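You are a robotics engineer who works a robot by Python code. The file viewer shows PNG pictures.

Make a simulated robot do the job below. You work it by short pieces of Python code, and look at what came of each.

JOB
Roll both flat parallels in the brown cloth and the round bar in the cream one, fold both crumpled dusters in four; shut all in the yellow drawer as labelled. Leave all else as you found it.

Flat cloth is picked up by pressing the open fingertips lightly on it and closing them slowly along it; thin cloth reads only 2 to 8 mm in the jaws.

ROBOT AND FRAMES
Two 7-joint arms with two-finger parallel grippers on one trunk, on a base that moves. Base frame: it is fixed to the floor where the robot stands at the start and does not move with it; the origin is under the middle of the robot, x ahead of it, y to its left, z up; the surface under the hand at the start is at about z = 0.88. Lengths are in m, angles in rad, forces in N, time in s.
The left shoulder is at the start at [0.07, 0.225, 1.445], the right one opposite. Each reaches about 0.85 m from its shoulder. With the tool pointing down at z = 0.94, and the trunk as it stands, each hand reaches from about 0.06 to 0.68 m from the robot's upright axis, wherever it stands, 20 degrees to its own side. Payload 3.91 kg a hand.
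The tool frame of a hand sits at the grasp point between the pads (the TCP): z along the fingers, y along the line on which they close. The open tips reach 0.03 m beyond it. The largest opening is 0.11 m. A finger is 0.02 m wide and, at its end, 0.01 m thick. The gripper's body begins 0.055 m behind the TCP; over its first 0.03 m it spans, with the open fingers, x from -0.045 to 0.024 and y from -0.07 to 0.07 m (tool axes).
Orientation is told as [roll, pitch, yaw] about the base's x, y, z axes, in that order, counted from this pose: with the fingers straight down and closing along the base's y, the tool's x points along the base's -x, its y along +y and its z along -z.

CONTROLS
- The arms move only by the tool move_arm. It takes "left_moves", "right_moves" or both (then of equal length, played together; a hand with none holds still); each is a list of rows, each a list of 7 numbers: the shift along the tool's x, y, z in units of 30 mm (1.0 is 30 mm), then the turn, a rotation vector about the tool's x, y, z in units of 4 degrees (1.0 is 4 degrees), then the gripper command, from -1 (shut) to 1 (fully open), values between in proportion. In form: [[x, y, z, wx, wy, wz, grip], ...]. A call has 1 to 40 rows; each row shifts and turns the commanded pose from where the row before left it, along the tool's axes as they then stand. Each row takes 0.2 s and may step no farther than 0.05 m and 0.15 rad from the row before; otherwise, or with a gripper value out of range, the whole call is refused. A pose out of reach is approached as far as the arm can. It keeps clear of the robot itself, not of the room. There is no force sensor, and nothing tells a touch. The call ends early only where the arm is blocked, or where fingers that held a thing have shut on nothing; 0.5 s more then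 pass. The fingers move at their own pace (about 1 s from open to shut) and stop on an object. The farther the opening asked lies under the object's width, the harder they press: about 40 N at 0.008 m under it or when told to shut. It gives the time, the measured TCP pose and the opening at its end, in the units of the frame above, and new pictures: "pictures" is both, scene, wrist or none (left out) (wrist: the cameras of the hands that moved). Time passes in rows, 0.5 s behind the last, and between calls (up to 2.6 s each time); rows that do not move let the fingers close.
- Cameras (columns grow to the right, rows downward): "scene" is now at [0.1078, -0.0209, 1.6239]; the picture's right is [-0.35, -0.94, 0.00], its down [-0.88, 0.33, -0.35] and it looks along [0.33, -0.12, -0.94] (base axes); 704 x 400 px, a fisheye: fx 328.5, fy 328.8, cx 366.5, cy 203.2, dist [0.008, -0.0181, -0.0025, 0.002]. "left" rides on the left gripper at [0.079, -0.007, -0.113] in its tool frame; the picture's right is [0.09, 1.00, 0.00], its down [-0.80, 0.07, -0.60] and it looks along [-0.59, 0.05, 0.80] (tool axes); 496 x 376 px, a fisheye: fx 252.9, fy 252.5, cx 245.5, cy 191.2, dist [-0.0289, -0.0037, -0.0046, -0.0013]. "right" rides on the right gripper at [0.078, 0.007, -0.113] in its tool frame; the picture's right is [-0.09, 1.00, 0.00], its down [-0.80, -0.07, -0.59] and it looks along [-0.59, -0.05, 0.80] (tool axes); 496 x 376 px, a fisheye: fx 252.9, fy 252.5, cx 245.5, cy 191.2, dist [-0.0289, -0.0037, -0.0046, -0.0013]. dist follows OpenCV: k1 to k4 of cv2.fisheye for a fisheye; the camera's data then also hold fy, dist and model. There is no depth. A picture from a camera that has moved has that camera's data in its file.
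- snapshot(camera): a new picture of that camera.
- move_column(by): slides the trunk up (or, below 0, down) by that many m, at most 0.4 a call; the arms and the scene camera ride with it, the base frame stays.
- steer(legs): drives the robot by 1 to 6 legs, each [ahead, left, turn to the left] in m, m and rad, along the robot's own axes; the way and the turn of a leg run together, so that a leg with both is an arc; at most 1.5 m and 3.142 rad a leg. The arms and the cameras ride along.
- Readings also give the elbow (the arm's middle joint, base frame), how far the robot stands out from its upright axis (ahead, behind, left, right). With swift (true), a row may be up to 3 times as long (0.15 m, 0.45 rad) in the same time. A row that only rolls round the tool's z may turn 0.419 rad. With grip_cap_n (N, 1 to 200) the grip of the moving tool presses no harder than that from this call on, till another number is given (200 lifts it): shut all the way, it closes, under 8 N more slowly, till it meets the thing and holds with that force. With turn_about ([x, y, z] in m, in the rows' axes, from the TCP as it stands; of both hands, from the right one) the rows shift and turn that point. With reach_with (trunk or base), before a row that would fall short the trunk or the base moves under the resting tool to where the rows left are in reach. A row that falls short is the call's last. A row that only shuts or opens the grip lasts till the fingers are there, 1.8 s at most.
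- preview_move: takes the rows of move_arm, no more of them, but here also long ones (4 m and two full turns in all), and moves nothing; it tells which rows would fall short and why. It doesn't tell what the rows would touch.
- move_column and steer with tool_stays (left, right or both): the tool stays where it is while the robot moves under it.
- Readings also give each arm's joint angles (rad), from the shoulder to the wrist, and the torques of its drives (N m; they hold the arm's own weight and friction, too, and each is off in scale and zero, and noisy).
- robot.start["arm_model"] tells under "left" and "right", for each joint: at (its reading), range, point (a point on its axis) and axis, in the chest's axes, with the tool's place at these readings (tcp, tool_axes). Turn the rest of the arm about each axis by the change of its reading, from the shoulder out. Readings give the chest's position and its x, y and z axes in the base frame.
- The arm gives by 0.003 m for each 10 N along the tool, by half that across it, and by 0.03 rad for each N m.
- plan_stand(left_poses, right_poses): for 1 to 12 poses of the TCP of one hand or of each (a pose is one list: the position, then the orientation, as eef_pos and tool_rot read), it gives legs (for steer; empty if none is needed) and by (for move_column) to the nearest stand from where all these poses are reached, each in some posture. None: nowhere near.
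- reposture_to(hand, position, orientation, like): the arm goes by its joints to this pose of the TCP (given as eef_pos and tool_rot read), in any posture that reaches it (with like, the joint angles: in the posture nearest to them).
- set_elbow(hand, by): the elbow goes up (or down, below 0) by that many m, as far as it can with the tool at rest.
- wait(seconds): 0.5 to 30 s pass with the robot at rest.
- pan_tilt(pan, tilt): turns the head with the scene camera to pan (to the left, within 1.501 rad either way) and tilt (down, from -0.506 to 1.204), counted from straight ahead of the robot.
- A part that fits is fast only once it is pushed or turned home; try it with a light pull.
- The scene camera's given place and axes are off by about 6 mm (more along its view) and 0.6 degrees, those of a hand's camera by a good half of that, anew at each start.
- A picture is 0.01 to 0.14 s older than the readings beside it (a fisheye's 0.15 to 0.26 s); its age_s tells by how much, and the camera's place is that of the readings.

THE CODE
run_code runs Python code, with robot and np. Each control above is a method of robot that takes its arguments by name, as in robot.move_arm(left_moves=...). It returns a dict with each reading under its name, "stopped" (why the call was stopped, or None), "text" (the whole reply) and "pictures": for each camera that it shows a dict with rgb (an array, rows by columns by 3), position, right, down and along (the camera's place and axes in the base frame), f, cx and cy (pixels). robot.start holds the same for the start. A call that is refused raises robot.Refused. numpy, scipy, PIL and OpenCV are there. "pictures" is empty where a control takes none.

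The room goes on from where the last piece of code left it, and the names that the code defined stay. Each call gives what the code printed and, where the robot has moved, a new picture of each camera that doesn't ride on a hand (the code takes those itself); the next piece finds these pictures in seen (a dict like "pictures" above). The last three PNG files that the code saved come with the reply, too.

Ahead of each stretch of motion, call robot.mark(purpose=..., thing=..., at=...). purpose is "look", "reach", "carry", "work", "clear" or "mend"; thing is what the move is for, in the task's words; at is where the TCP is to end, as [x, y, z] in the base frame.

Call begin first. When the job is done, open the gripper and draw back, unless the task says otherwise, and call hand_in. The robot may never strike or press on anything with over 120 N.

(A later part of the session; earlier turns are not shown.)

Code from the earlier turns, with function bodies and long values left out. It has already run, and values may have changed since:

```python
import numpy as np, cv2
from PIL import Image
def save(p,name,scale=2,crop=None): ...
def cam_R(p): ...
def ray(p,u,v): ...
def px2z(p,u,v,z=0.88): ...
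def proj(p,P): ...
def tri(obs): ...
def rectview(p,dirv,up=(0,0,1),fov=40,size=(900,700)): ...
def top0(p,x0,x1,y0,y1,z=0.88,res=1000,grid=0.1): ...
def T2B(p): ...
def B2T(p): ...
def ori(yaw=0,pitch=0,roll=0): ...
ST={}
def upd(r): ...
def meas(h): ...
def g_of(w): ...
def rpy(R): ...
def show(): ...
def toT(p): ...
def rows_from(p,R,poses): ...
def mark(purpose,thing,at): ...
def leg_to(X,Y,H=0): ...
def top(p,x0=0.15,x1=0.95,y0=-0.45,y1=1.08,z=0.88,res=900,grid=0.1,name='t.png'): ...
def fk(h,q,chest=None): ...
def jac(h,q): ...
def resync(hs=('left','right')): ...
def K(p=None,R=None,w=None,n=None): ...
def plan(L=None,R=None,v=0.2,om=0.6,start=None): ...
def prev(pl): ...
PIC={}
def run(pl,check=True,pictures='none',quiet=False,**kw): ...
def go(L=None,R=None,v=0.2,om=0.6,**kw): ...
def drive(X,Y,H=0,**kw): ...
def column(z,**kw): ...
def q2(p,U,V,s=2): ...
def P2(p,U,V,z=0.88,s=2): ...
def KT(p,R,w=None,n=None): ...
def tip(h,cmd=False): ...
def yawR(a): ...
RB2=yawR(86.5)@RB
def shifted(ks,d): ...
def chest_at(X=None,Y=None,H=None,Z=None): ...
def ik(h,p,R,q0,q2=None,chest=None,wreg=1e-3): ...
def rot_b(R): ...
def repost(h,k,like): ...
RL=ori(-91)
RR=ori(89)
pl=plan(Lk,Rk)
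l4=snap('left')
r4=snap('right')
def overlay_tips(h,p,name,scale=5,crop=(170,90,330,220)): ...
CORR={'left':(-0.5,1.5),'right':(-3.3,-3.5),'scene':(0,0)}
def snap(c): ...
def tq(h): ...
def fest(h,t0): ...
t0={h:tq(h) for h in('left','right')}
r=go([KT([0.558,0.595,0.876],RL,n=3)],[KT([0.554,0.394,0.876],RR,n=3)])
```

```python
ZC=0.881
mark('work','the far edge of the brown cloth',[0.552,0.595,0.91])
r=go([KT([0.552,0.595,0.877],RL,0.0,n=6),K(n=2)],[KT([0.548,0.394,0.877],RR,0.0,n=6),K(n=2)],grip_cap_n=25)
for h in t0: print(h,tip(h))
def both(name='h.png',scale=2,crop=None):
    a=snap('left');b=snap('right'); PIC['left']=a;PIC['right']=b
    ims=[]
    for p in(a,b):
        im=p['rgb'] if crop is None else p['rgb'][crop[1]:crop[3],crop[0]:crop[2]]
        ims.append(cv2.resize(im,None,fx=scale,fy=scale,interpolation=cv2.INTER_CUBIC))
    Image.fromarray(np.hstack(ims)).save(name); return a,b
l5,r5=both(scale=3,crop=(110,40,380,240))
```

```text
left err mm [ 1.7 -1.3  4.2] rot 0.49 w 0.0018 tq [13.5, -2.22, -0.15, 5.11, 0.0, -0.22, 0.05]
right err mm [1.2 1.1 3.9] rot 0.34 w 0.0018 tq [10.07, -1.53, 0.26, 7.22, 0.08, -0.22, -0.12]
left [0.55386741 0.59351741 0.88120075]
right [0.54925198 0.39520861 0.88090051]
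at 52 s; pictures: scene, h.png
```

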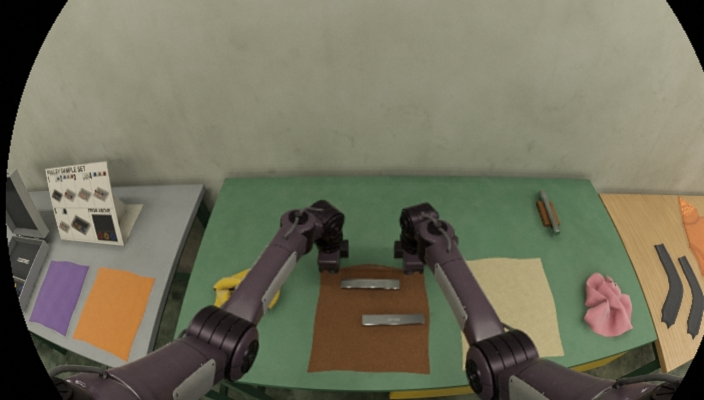

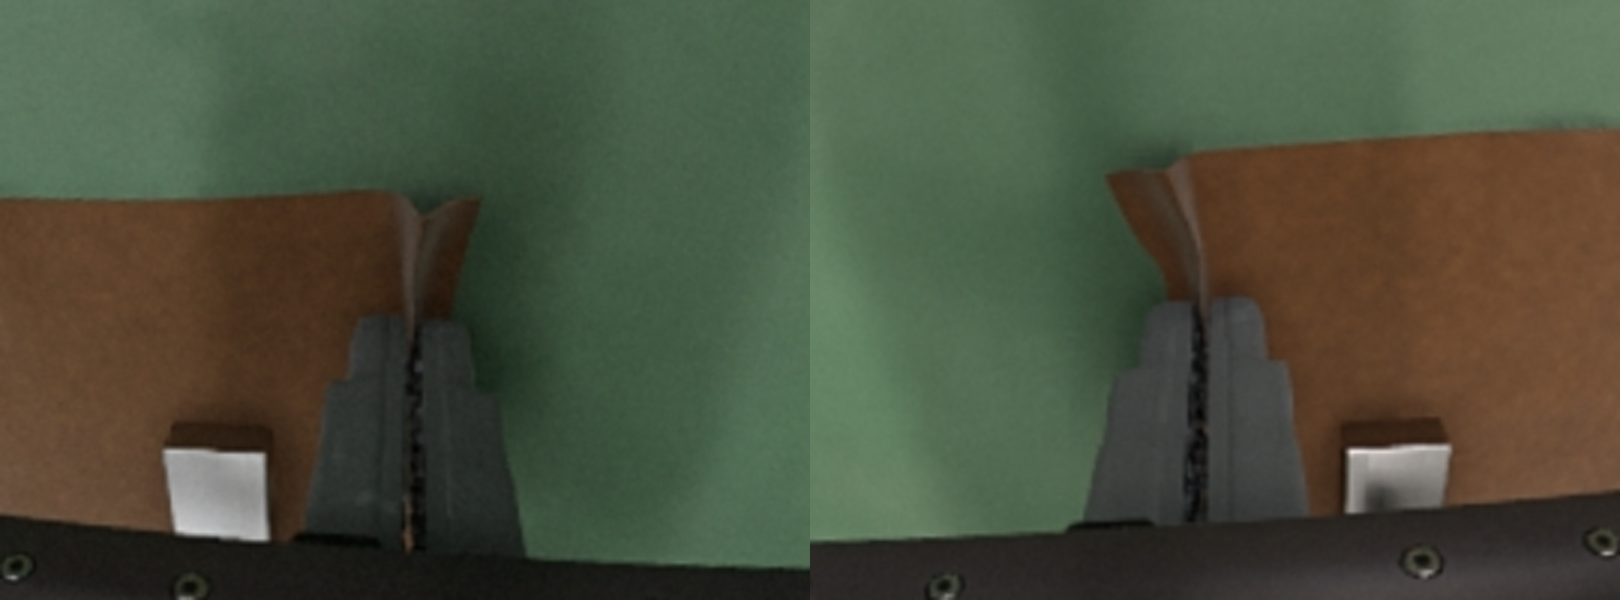

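```python
def RLt(t,y=-91): return ori(y,0,t)
def RRt(t,y=89): return ori(y,0,-t)
def sym(pts,yl,yr,dxr=0):
    "pts: (x,z,tilt,w,n)"
    return [KT([x,yl,z],RLt(t),w,n) for x,z,t,w,n in pts],[KT([x+dxr,yr,z],RRt(t),w,n) for x,z,t,w,n in pts]
Lk,Rk=sym([(0.542,0.90,8,None,2),(0.521,0.909,22,None,2),(0.502,0.899,35,None,3)],0.595,0.393,-0.002)
r=go(Lk,Rk); show()
l5,r5=both(scale=2)
```

```text
left err mm [-0.5 -0.3  1.9] rot 0.61 w 0.0018 tq [10.65, -0.02, 3.56, 6.09, 1.05, 0.05, -0.01]
right err mm [-0.2  1.4  1.7] rot 0.43 w 0.0018 tq [7.19, -0.11, 3.63, 9.75, 0.59, 0.22, -0.16]
left [0.4843 0.595  0.9255] rpy [ 35.1  -0.4 -91.4] w 0.0018 q [0.272, 0.443, -0.972, 1.525, 0.068, -0.956, -0.607] elb [0.13 0.85 1.18]
right [0.4826 0.3947 0.9253] rpy [-34.7  -0.3  89.2] w 0.0018 q [0.012, 0.244, -0.599, 1.548, 0.251, -0.911, -1.133] elb [0.06 0.22 1.15]
t 53.6 robot [-0.027  0.508] -0.004 chest z 1.4445 stopped None
at 54 s; pictures: scene, h.png
```

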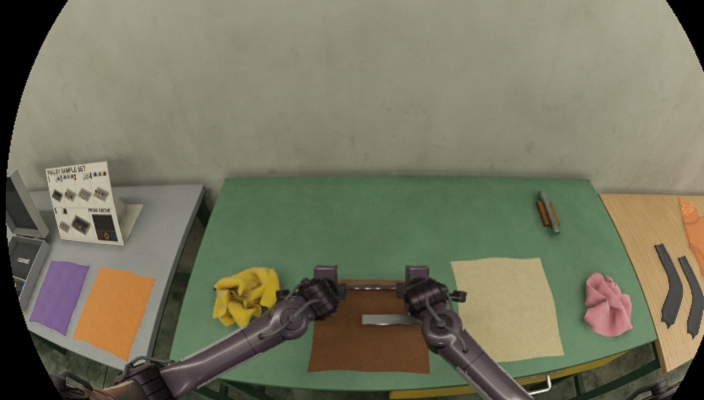

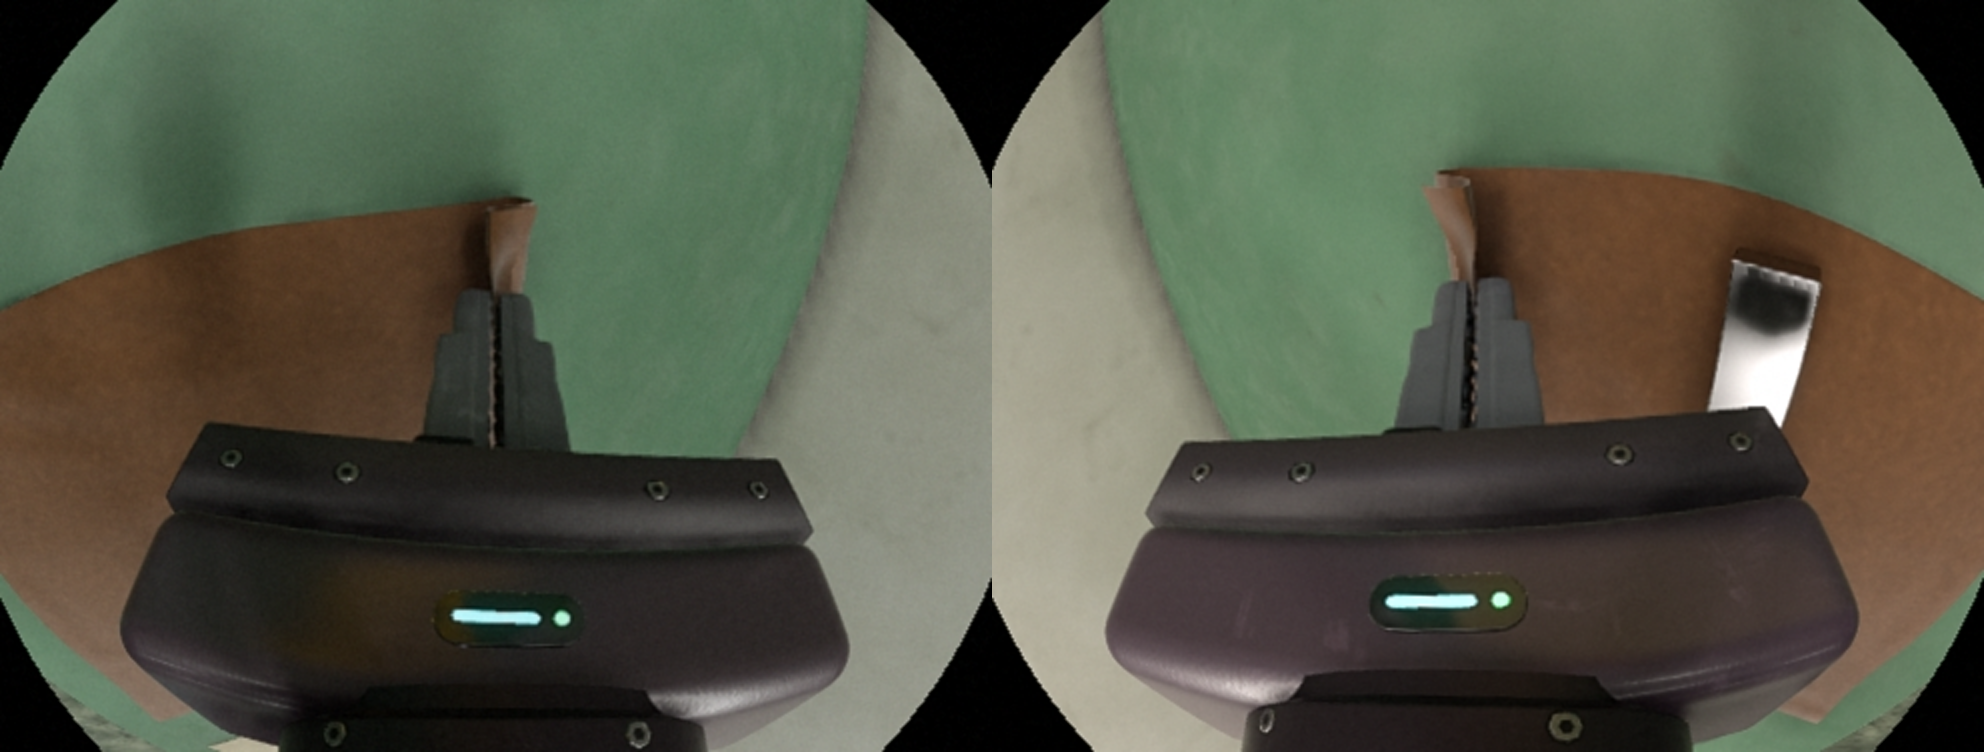

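```python
s6=snap('scene'); save(s6,'a.png',8,(290,250,450,340))
```

```text
at 54 s; pictures: a.png
```

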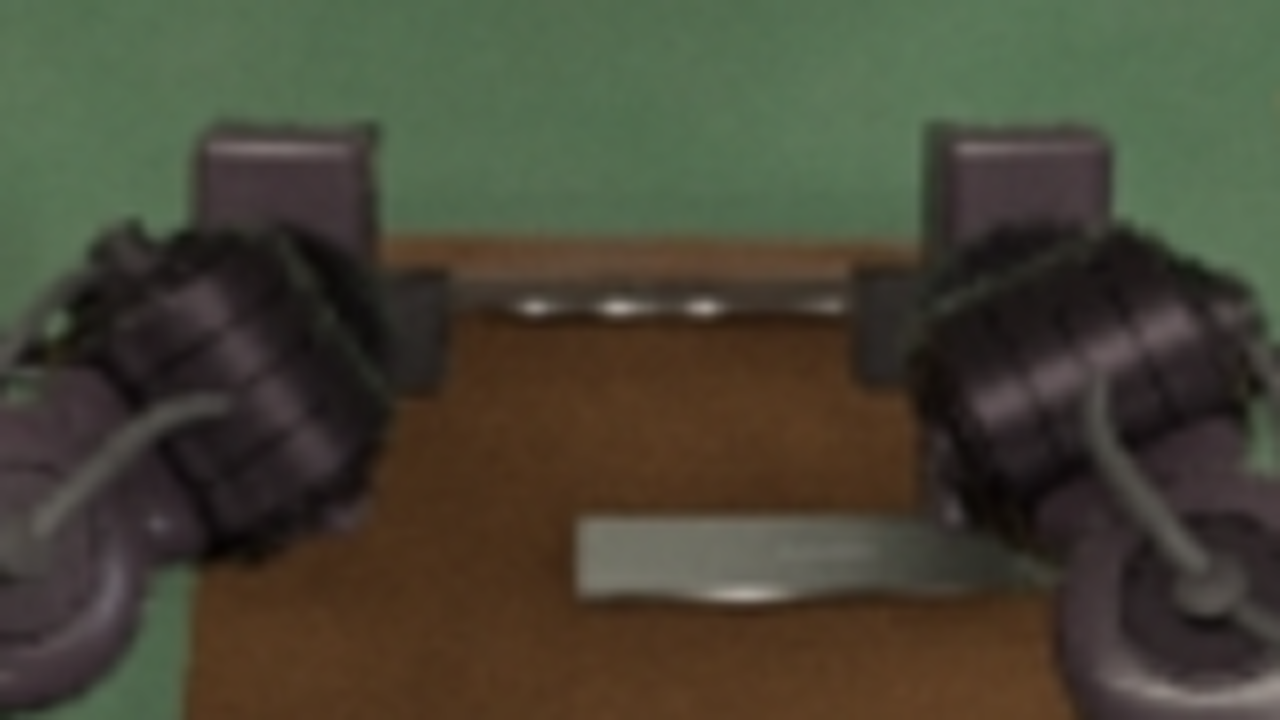

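```python
Lk,Rk=sym([(0.501,0.898,35,0.006,2),(0.492,0.893,35,None,3),(0.480,0.888,35,None,3)],0.595,0.393,-0.002)
r=go(Lk,Rk); 
l5,r5=both(scale=3,crop=(110,40,380,240)); s6=snap('scene'); save(s6,'a.png',8,(290,250,450,340))
```

```text
left err mm [0.  0.  1.1] rot 0.42 w 0.0055 tq [10.13, -0.77, 3.49, 7.15, 0.82, 0.33, 0.04]
right err mm [-0.   1.   1.4] rot 0.31 w 0.0057 tq [6.3, -0.73, 2.03, 11.05, 0.43, 0.49, -0.1]
at 56 s; pictures: scene, h.png, a.png
```

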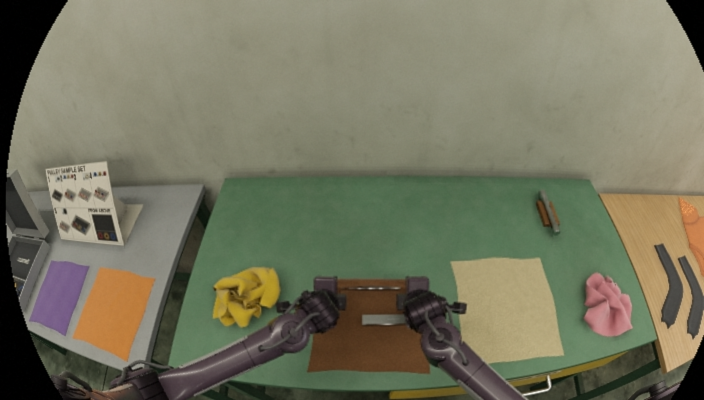

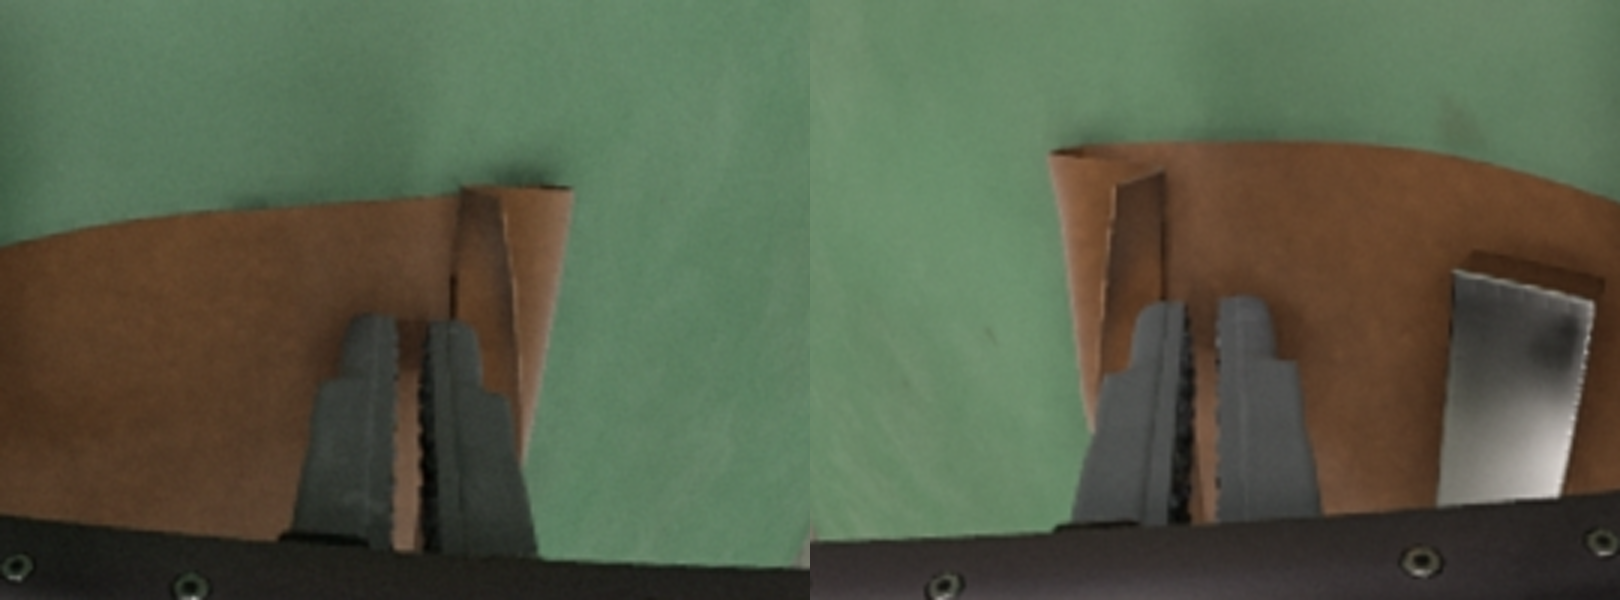

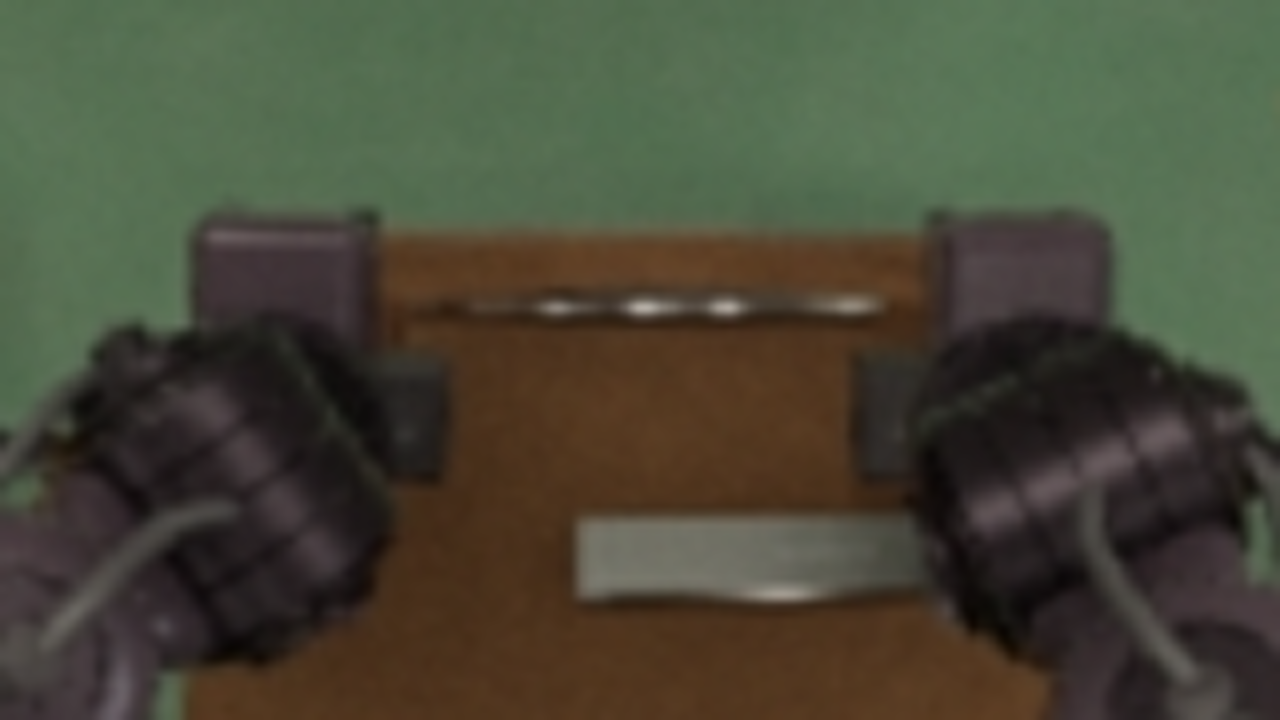

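```python
mark('reach','the second parallel',[0.411,0.4255,0.914])
RB3=ori(89.6)
Lk=[KT([0.472,0.597,0.91],RLt(32),n=2),KT([0.43,0.63,0.92],RLt(15),0.024,n=3),KT([0.40,0.65,0.92],RLt(5),n=2),K(n=2),K(n=1)]
Rk=[KT([0.47,0.395,0.912],RRt(30),n=2),KT([0.43,0.415,0.915],RRt(12),0.045,n=3),KT([0.412,0.4255,0.902],RB3,n=2),KT([0.411,0.4255,0.8835],RB3,n=2),K(w=0.0,n=1)]
r=go(Lk,Rk,grip_cap_n=35); show()
l6,r6=both()
print(prev(plan(None,[KT([0.42,0.43,0.91],RB3,n=2),KT([0.509,0.4795,0.912],RB3,n=5),KT([0.509,0.4795,0.898],RB3,n=2)])))
```

```text
left err mm [1.2 0.  1.1] rot 0.31 w 0.0244 tq [8.24, -2.02, -0.52, 7.94, 0.04, 0.05, 0.05]
right err mm [-0.2  0.5  1.1] rot 0.18 w 0.0247 tq [7.57, -4.14, -0.56, 11.2, 0.03, -0.01, -0.07]
left [0.3985 0.6501 0.951 ] rpy [  5.1  -0.1 -91.3] w 0.0244 q [-0.059, 0.047, -0.129, 1.693, -0.737, -1.525, -0.717] elb [0.05 0.75 1.14]
right [0.4108 0.426  0.9146] rpy [ 0.1 -0.1 89.7] w 0.0247 q [0.035, -0.017, -0.374, 1.478, 0.028, -1.515, -1.22] elb [0.07 0.3  1.15]
t 59.7 robot [-0.027  0.508] -0.004 chest z 1.4444 stopped None
every row is in reach
at 60 s; pictures: scene, h.png
```

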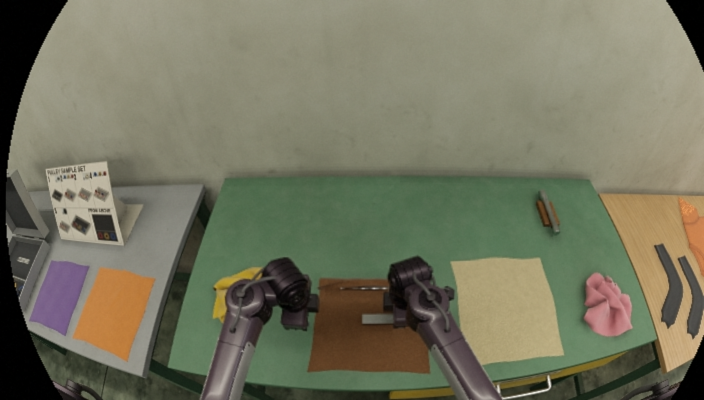

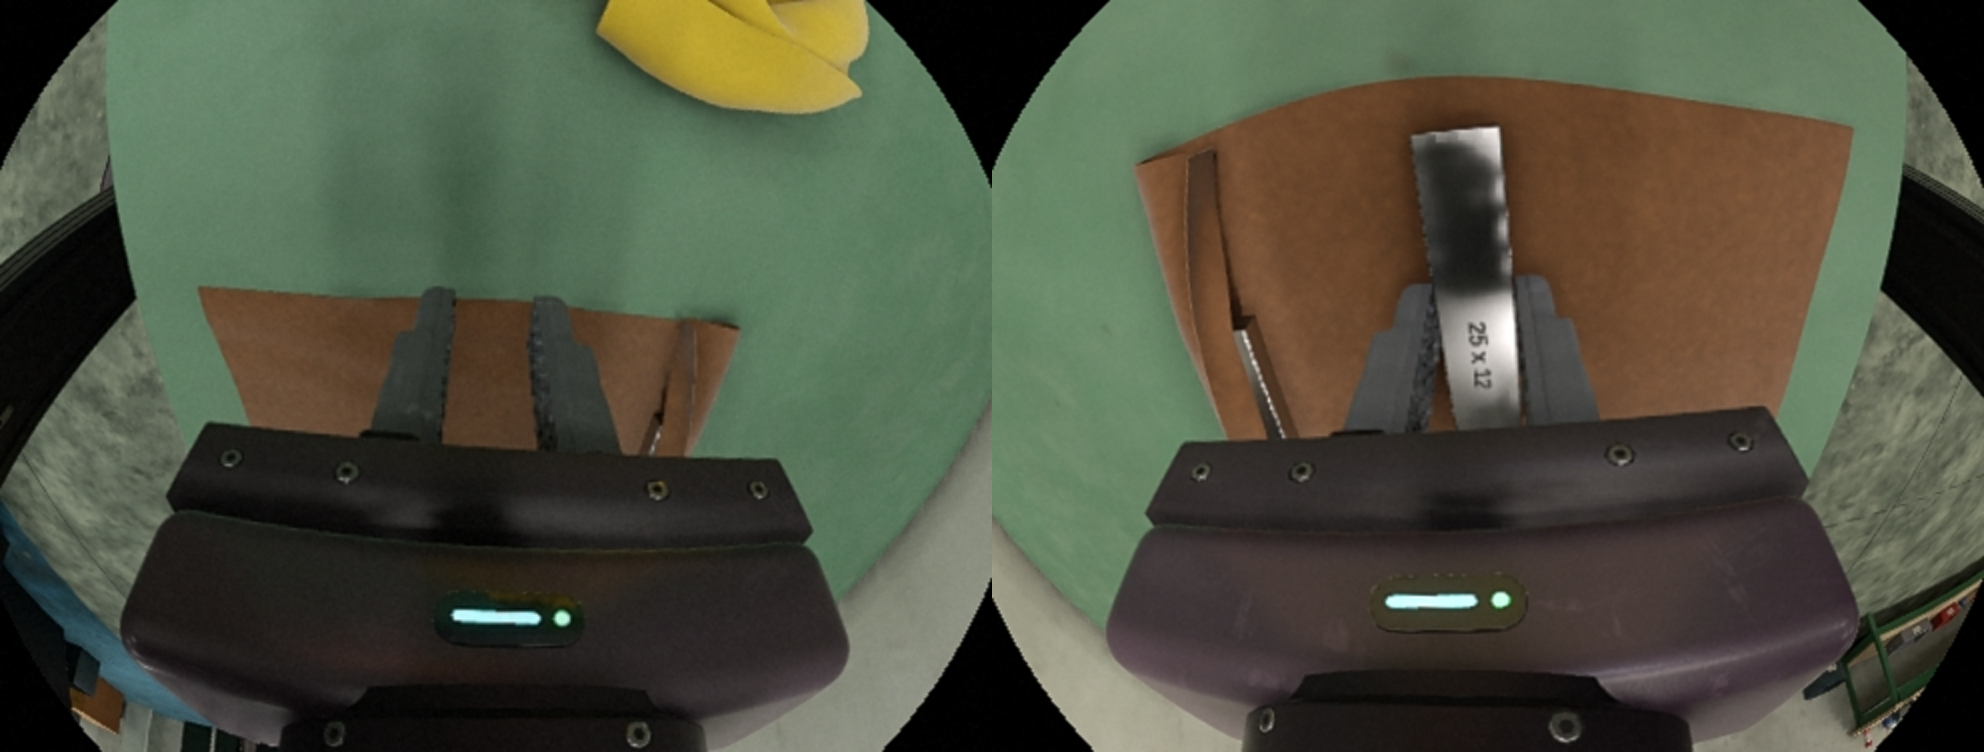

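```python
print([P2(r6,u,v,0.889) for u,v in[(252,331),(292,436),(240,331)]],[P2(l6,u,v,0.889) for u,v in[(657,428),(650,450)]])
print('B held',[P2(r6,u,v,0.889) for u,v in[(420,135),(508,127)]],'near corners',P2(r6,861,128,0.877),P2(l6,198,287,0.877))
save(r6,'a.png',6,(50,50,190,230))
```

```text
[array([0.491 , 0.4231, 0.889 ]), array([0.4923, 0.4723, 0.889 ]), array([0.4959, 0.4224, 0.889 ])] [array([0.4922, 0.5727, 0.889 ]), array([0.4927, 0.5574, 0.889 ])]
B held [array([0.4227, 0.3681, 0.889 ]), array([0.3991, 0.3684, 0.889 ])] near corners [0.2706 0.363  0.877 ] [0.2778 0.6429 0.877 ]
at 60 s; pictures: a.png
```

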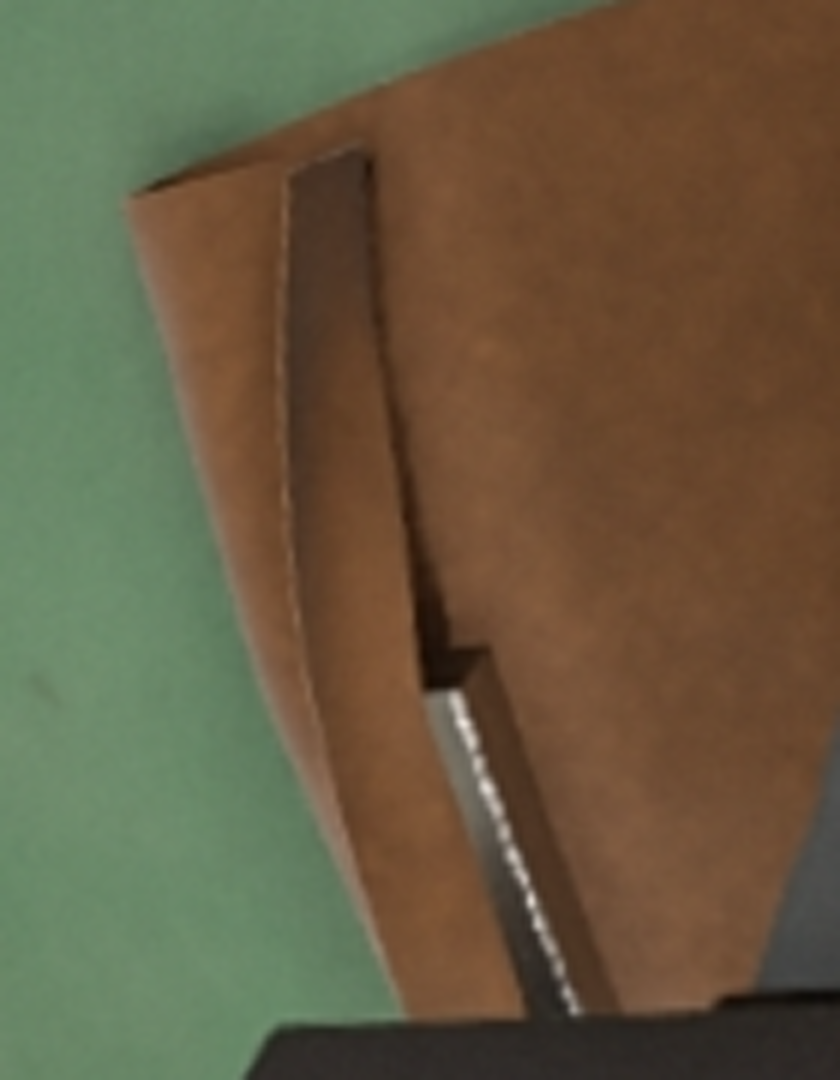

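```python
mark('carry','the second parallel onto the flap',[0.505,0.4805,0.928])
r=go(None,[KT([0.42,0.43,0.912],RB3,n=2),KT([0.503,0.48,0.914],RB3,n=5),KT([0.505,0.4805,0.8985],RB3,n=3)]); show()
l6,r6=both()
```

```text
right err mm [0.2 0.9 1.4] rot 0.12 w 0.0247 tq [11.94, -5.76, 0.07, 12.18, 0.03, -0.04, -0.14]
left [0.3985 0.6504 0.951 ] rpy [  5.1  -0.2 -91.3] w 0.0244 q [-0.063, 0.047, -0.129, 1.698, -0.738, -1.525, -0.717] elb [0.05 0.75 1.14]
right [0.5052 0.4814 0.9299] rpy [ 0.1  0.  89.6] w 0.0247 q [0.401, -0.147, -0.368, 1.042, -0.152, -1.463, -1.019] elb [0.18 0.33 1.18]
t 62.6 robot [-0.027  0.508] -0.004 chest z 1.4441 stopped None
at 63 s; pictures: scene, h.png
```

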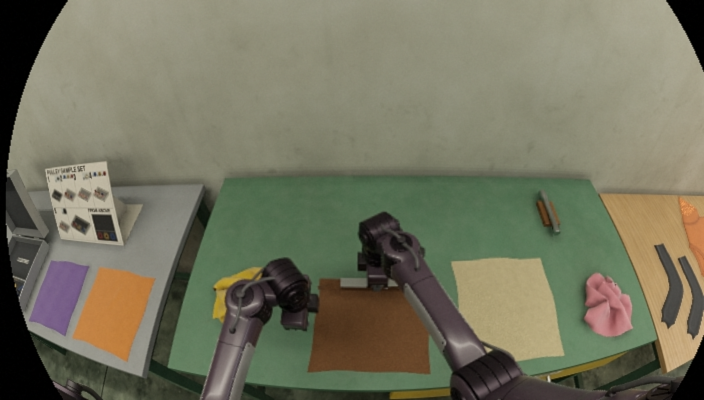

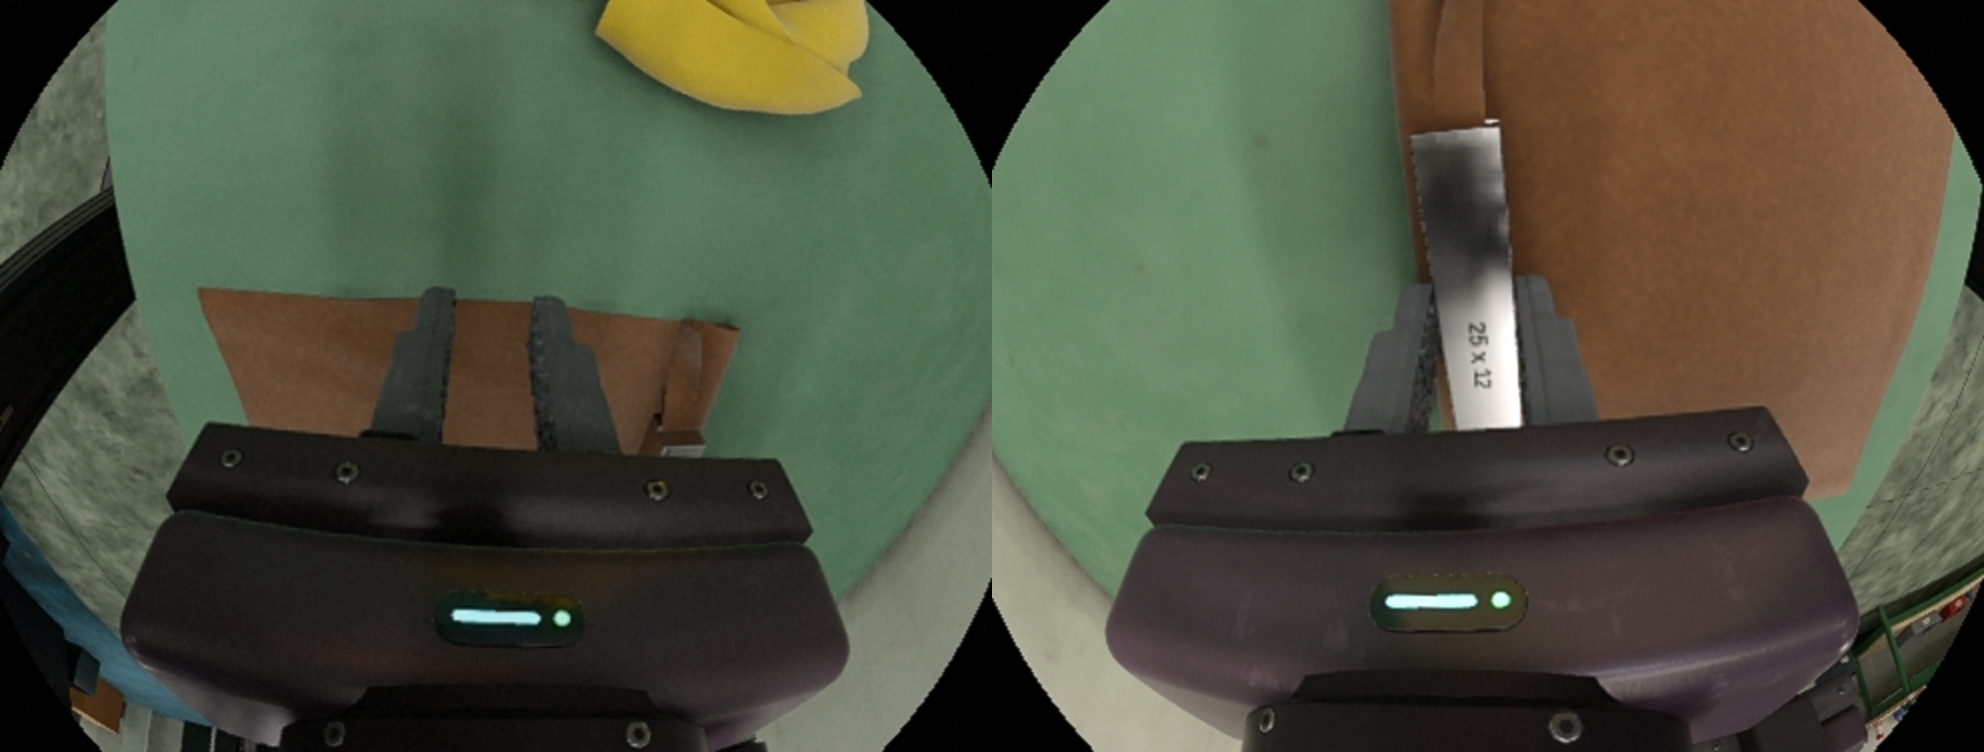

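```python
mark('reach','the near edge of the brown cloth',[0.292,0.40,0.93])
Lk=[K(n=1),K(n=1),KT([0.39,0.645,0.92],RLt(5),n=2),KT([0.31,0.605,0.908],RLt(0),0.02,n=4),KT([0.293,0.60,0.895],RLt(0),n=2)]
Rk=[KT([0.505,0.4805,0.8975],RB3,n=1),K(w=0.045,n=1),KT([0.50,0.475,0.925],RB3,n=2),KT([0.32,0.405,0.912],RRt(0),0.02,n=5),KT([0.291,0.40,0.895],RRt(0),n=2)]
r=go(Lk,Rk); show()
l6,r6=both()
```

```text
left err mm [ 0.1 -0.1  1.5] rot 0.37 w 0.0213 tq [4.8, -2.85, -0.56, 7.61, -0.09, -0.06, -0.01]
right err mm [-0.1 -0.   1.1] rot 0.43 w 0.0195 tq [3.49, -1.49, 0.12, 10.29, -0.04, -0.02, -0.19]
left [0.2931 0.5999 0.9265] rpy [  0.1  -0.2 -91.3] w 0.0213 q [-0.257, 0.127, -0.342, 1.819, -0.682, -1.52, -0.546] elb [-0.01  0.77  1.15]
right [0.2909 0.4    0.9261] rpy [-0.3 -0.2 89.3] w 0.0195 q [-0.33, 0.15, -0.37, 1.878, -0.223, -1.506, -0.937] elb [-0.03  0.25  1.16]
t 66.0 robot [-0.027  0.508] -0.004 chest z 1.4441 stopped None
at 66 s; pictures: scene, h.png
```

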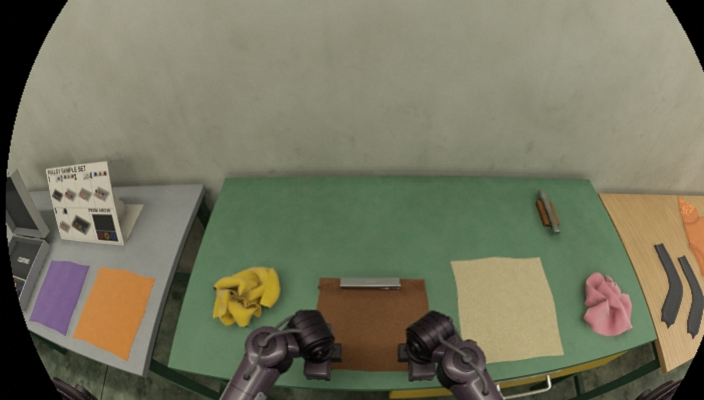

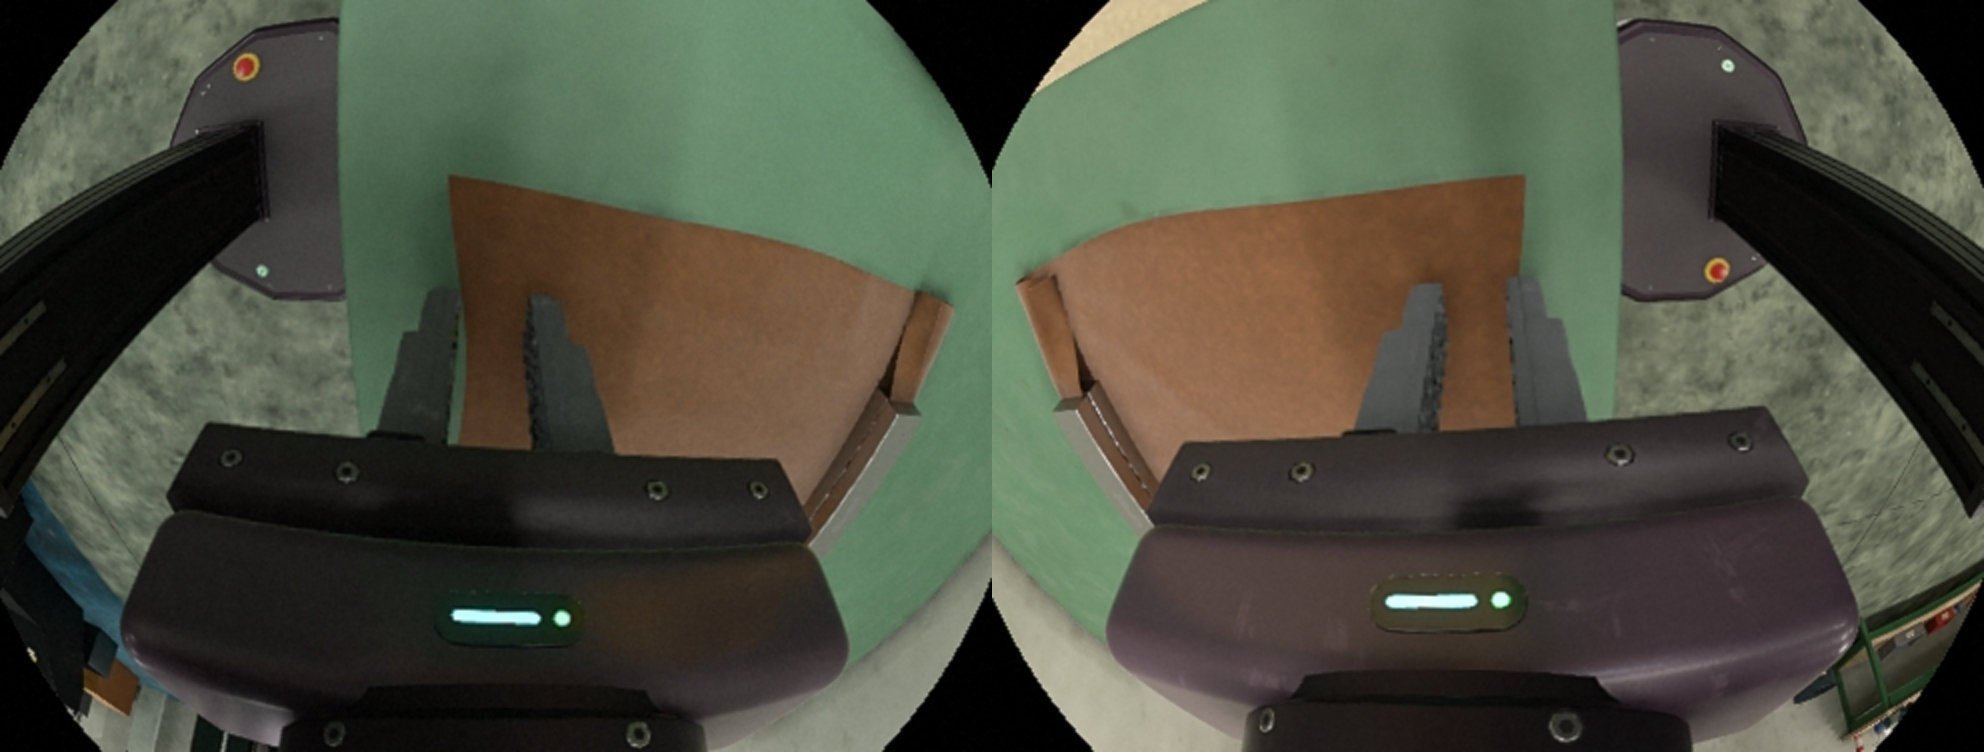

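```python
eL=P2(l6,462,295,0.877); eR=P2(r6,528,280,0.877); print(eL,eR,P2(l6,465,340,0.877))
xl=eL[0]+0.005+0.0105; xr=eR[0]+0.005+0.01
r=go([KT([xl,0.60,0.877],RLt(0),n=3),KT([xl+0.005,0.60,0.877],RLt(0),0.0,n=5),K(n=1)],[KT([xr,0.40,0.877],RRt(0),n=3),KT([xr+0.005,0.40,0.877],RRt(0),0.0,n=5),K(n=1)],grip_cap_n=25)
print(tip('left'),tip('right'))
l7,r7=both(scale=3,crop=(110,40,380,240))
def sym2(pts,yl0,yl1,yr0,yr1,dxl=0,dxr=0):
    n=len(pts);L=[];R=[]
    for i,(x,z,t,w,k) in enumerate(pts):
        s=(i+1)/n
        L.append(KT([x+dxl*s,yl0+(yl1-yl0)*s,z],RLt(t),w,k)); R.append(KT([x+dxr*s,yr0+(yr1-yr0)*s,z],RRt(t),w,k))
    return L,R
Lk,Rk=sym2([(0.315,0.915,10,None,2),(0.40,0.975,25,None,None),(0.50,0.99,33,None,None),(0.60,0.95,35,None,None),(0.652,0.90,35,None,4)],0.60,0.595,0.40,0.394,0,0.004)
pl=plan(Lk,Rk,v=0.15); print(len(pl['left']),prev(pl))
```

```text
[0.2822 0.598  0.877 ] [0.2758 0.4011 0.877 ] [0.284  0.5792 0.877 ]
left err mm [-1.7 -0.6  4.2] rot 0.63 w 0.0 tq [6.14, -1.26, 0.63, 6.28, 0.41, 0.34, 0.06]
right err mm [-1.6  1.6  4.1] rot 0.41 w 0.0008 tq [3.93, -0.02, 1.18, 8.42, 0.29, 0.52, -0.13]
[0.30080375 0.5993857  0.88120037] [0.29405674 0.40165122 0.88110043]
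18 every row is in reach
at 73 s; pictures: scene, h.png
```

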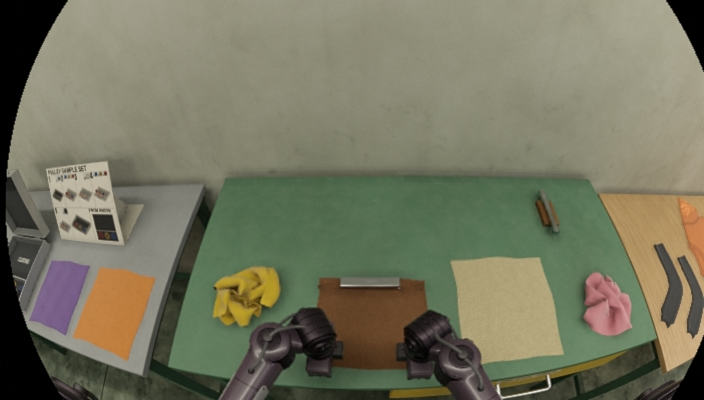

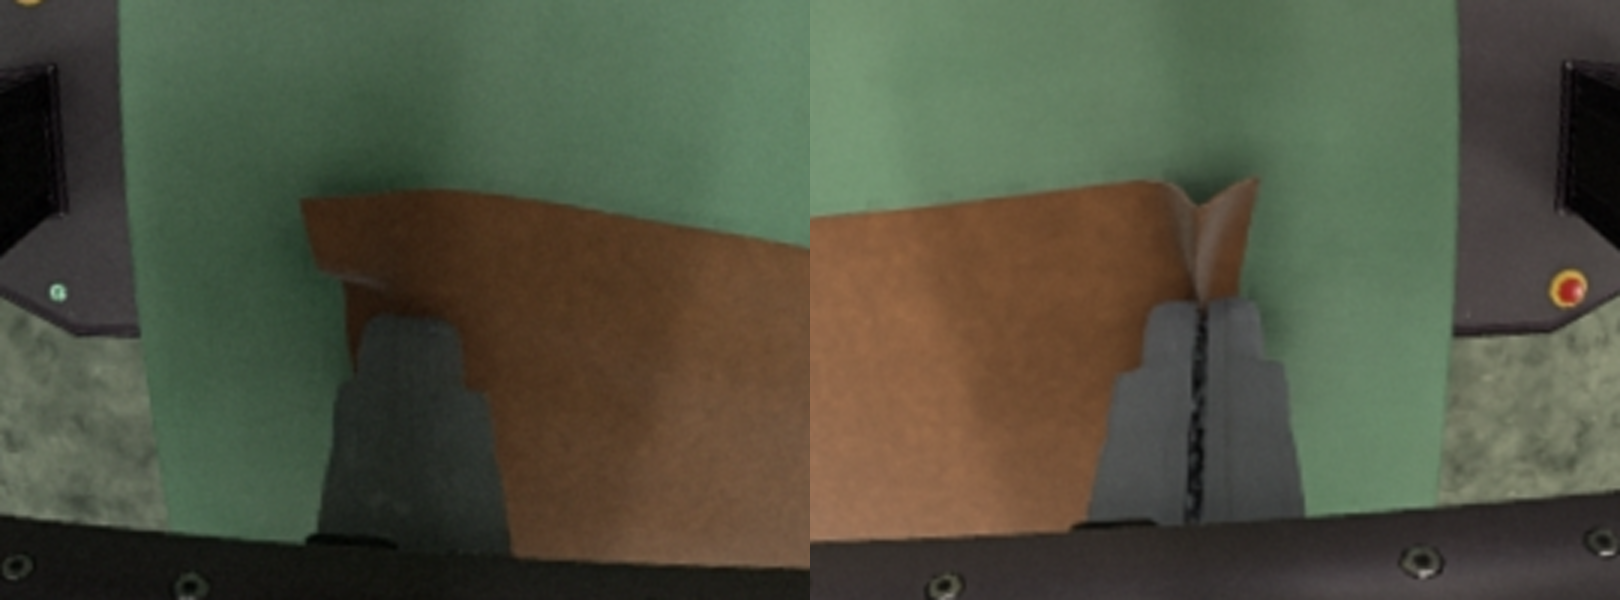

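```python
e=px2z(l7,352/3+110,340/3+40,0.877); print(e)
mark('mend','the near edge of the brown cloth',[0.31,0.60,0.911])
xl=e[0]+0.009+0.015
r=go([KT([0.304,0.60,0.888],RLt(0),n=2),KT([xl,0.60,0.888],RLt(0),0.03,n=2),K(n=1),KT([xl,0.60,0.8765],RLt(0),n=2),K(n=1),KT([xl+0.002,0.60,0.8765],RLt(0),0.0,n=7),K(n=1)])
print(tip('left'))
l7,r7=both(scale=3,crop=(110,40,380,240))
```

```text
[0.28825826 0.60060906 0.877     ]
left err mm [ 1.2 -0.7  4.7] rot 0.23 w 0.0018 tq [4.83, -1.88, -0.66, 4.77, 0.22, 0.2, 0.08]
[0.31548199 0.59920622 0.88120012]
at 77 s; pictures: scene, h.png
```

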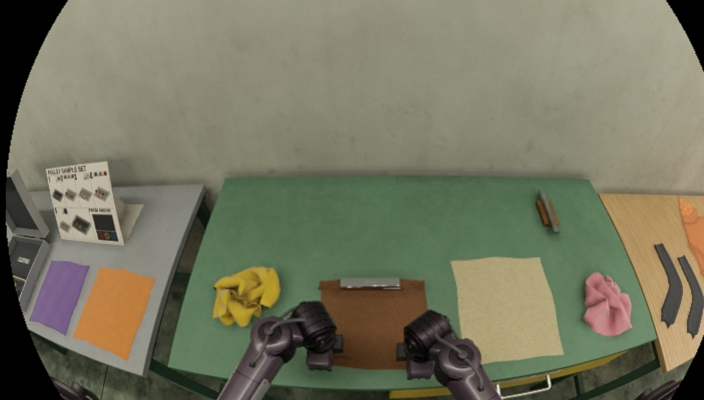

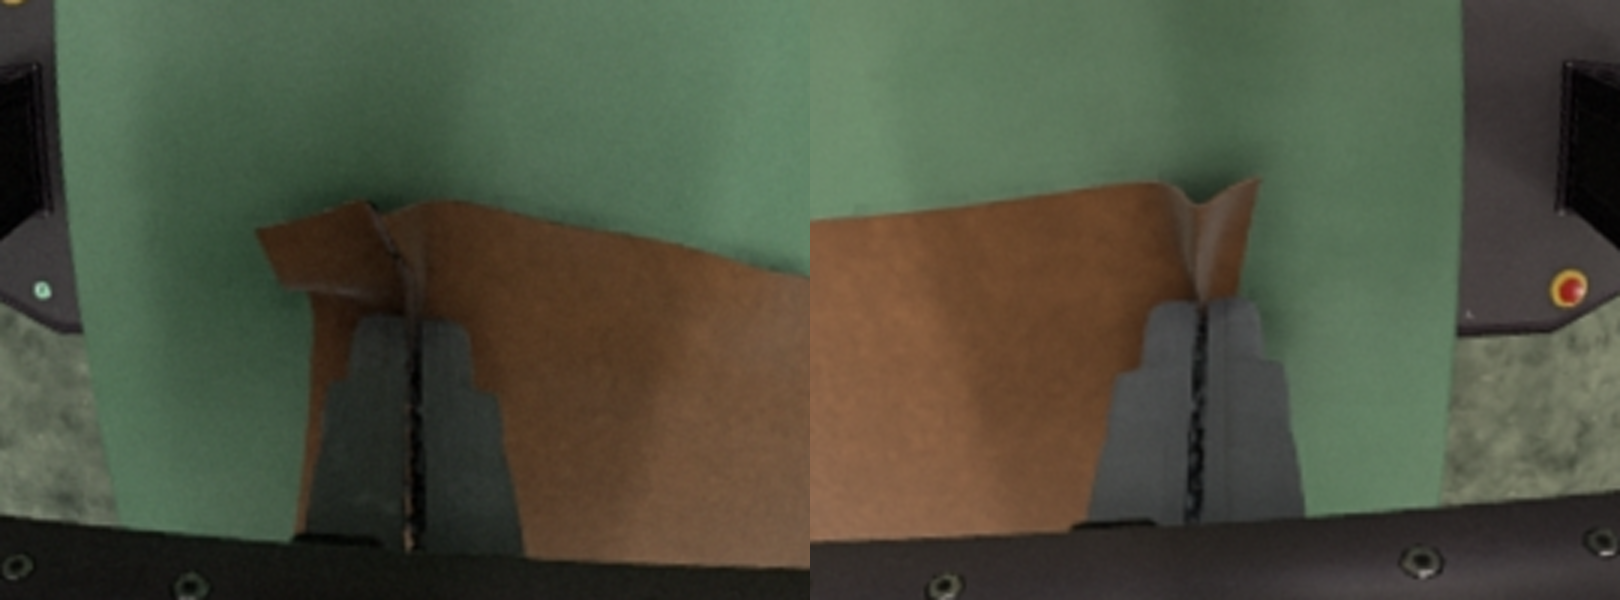

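```python
mark('work','the brown cloth over the parallels',[0.62,0.595,0.925])
pts=[(0.322,0.915,10,None,2),(0.40,0.975,25,None,None),(0.50,0.99,33,None,None),(0.595,0.95,35,None,None),(0.647,0.897,35,None,4)]
offs=[0.010,0.005,0,-0.006,-0.0105]; dy=[0,-0.001,-0.003,-0.004,-0.005]
Lk=[KT([x+o,0.60+d,z],RLt(t),w,n) for (x,z,t,w,n),o,d in zip(pts,offs,dy)]
Rk=[KT([x-o,0.401+d,z],RRt(t),w,n) for (x,z,t,w,n),o,d in zip(pts,offs,dy)]
r=go(Lk,Rk,v=0.15); show()
l7,r7=both(); s7=snap('scene'); save(s7,'a.png',6,(270,210,470,340))
```

```text
left err mm [ 1.  -1.1  0.4] rot 0.41 w 0.0018 tq [16.88, -1.97, 3.78, 5.81, 1.11, 0.3, 0.01]
right err mm [-0.   0.7  1.5] rot 0.29 w 0.0008 tq [12.52, -0.14, 3.37, 9.39, 0.83, 0.31, -0.12]
left [0.6203 0.5942 0.922 ] rpy [ 34.7  -0.1 -91.3] w 0.0018 q [0.613, 0.209, -0.932, 0.958, -0.188, -0.771, -0.511] elb [0.23 0.78 1.21]
right [0.6403 0.397  0.9231] rpy [-35.   -0.1  89.3] w 0.0008 q [0.559, 0.129, -0.688, 0.885, -0.08, -0.759, -0.81] elb [0.22 0.26 1.2 ]
t 81.8 robot [-0.027  0.508] -0.004 chest z 1.4441 stopped None
at 82 s; pictures: scene, h.png, a.png
```

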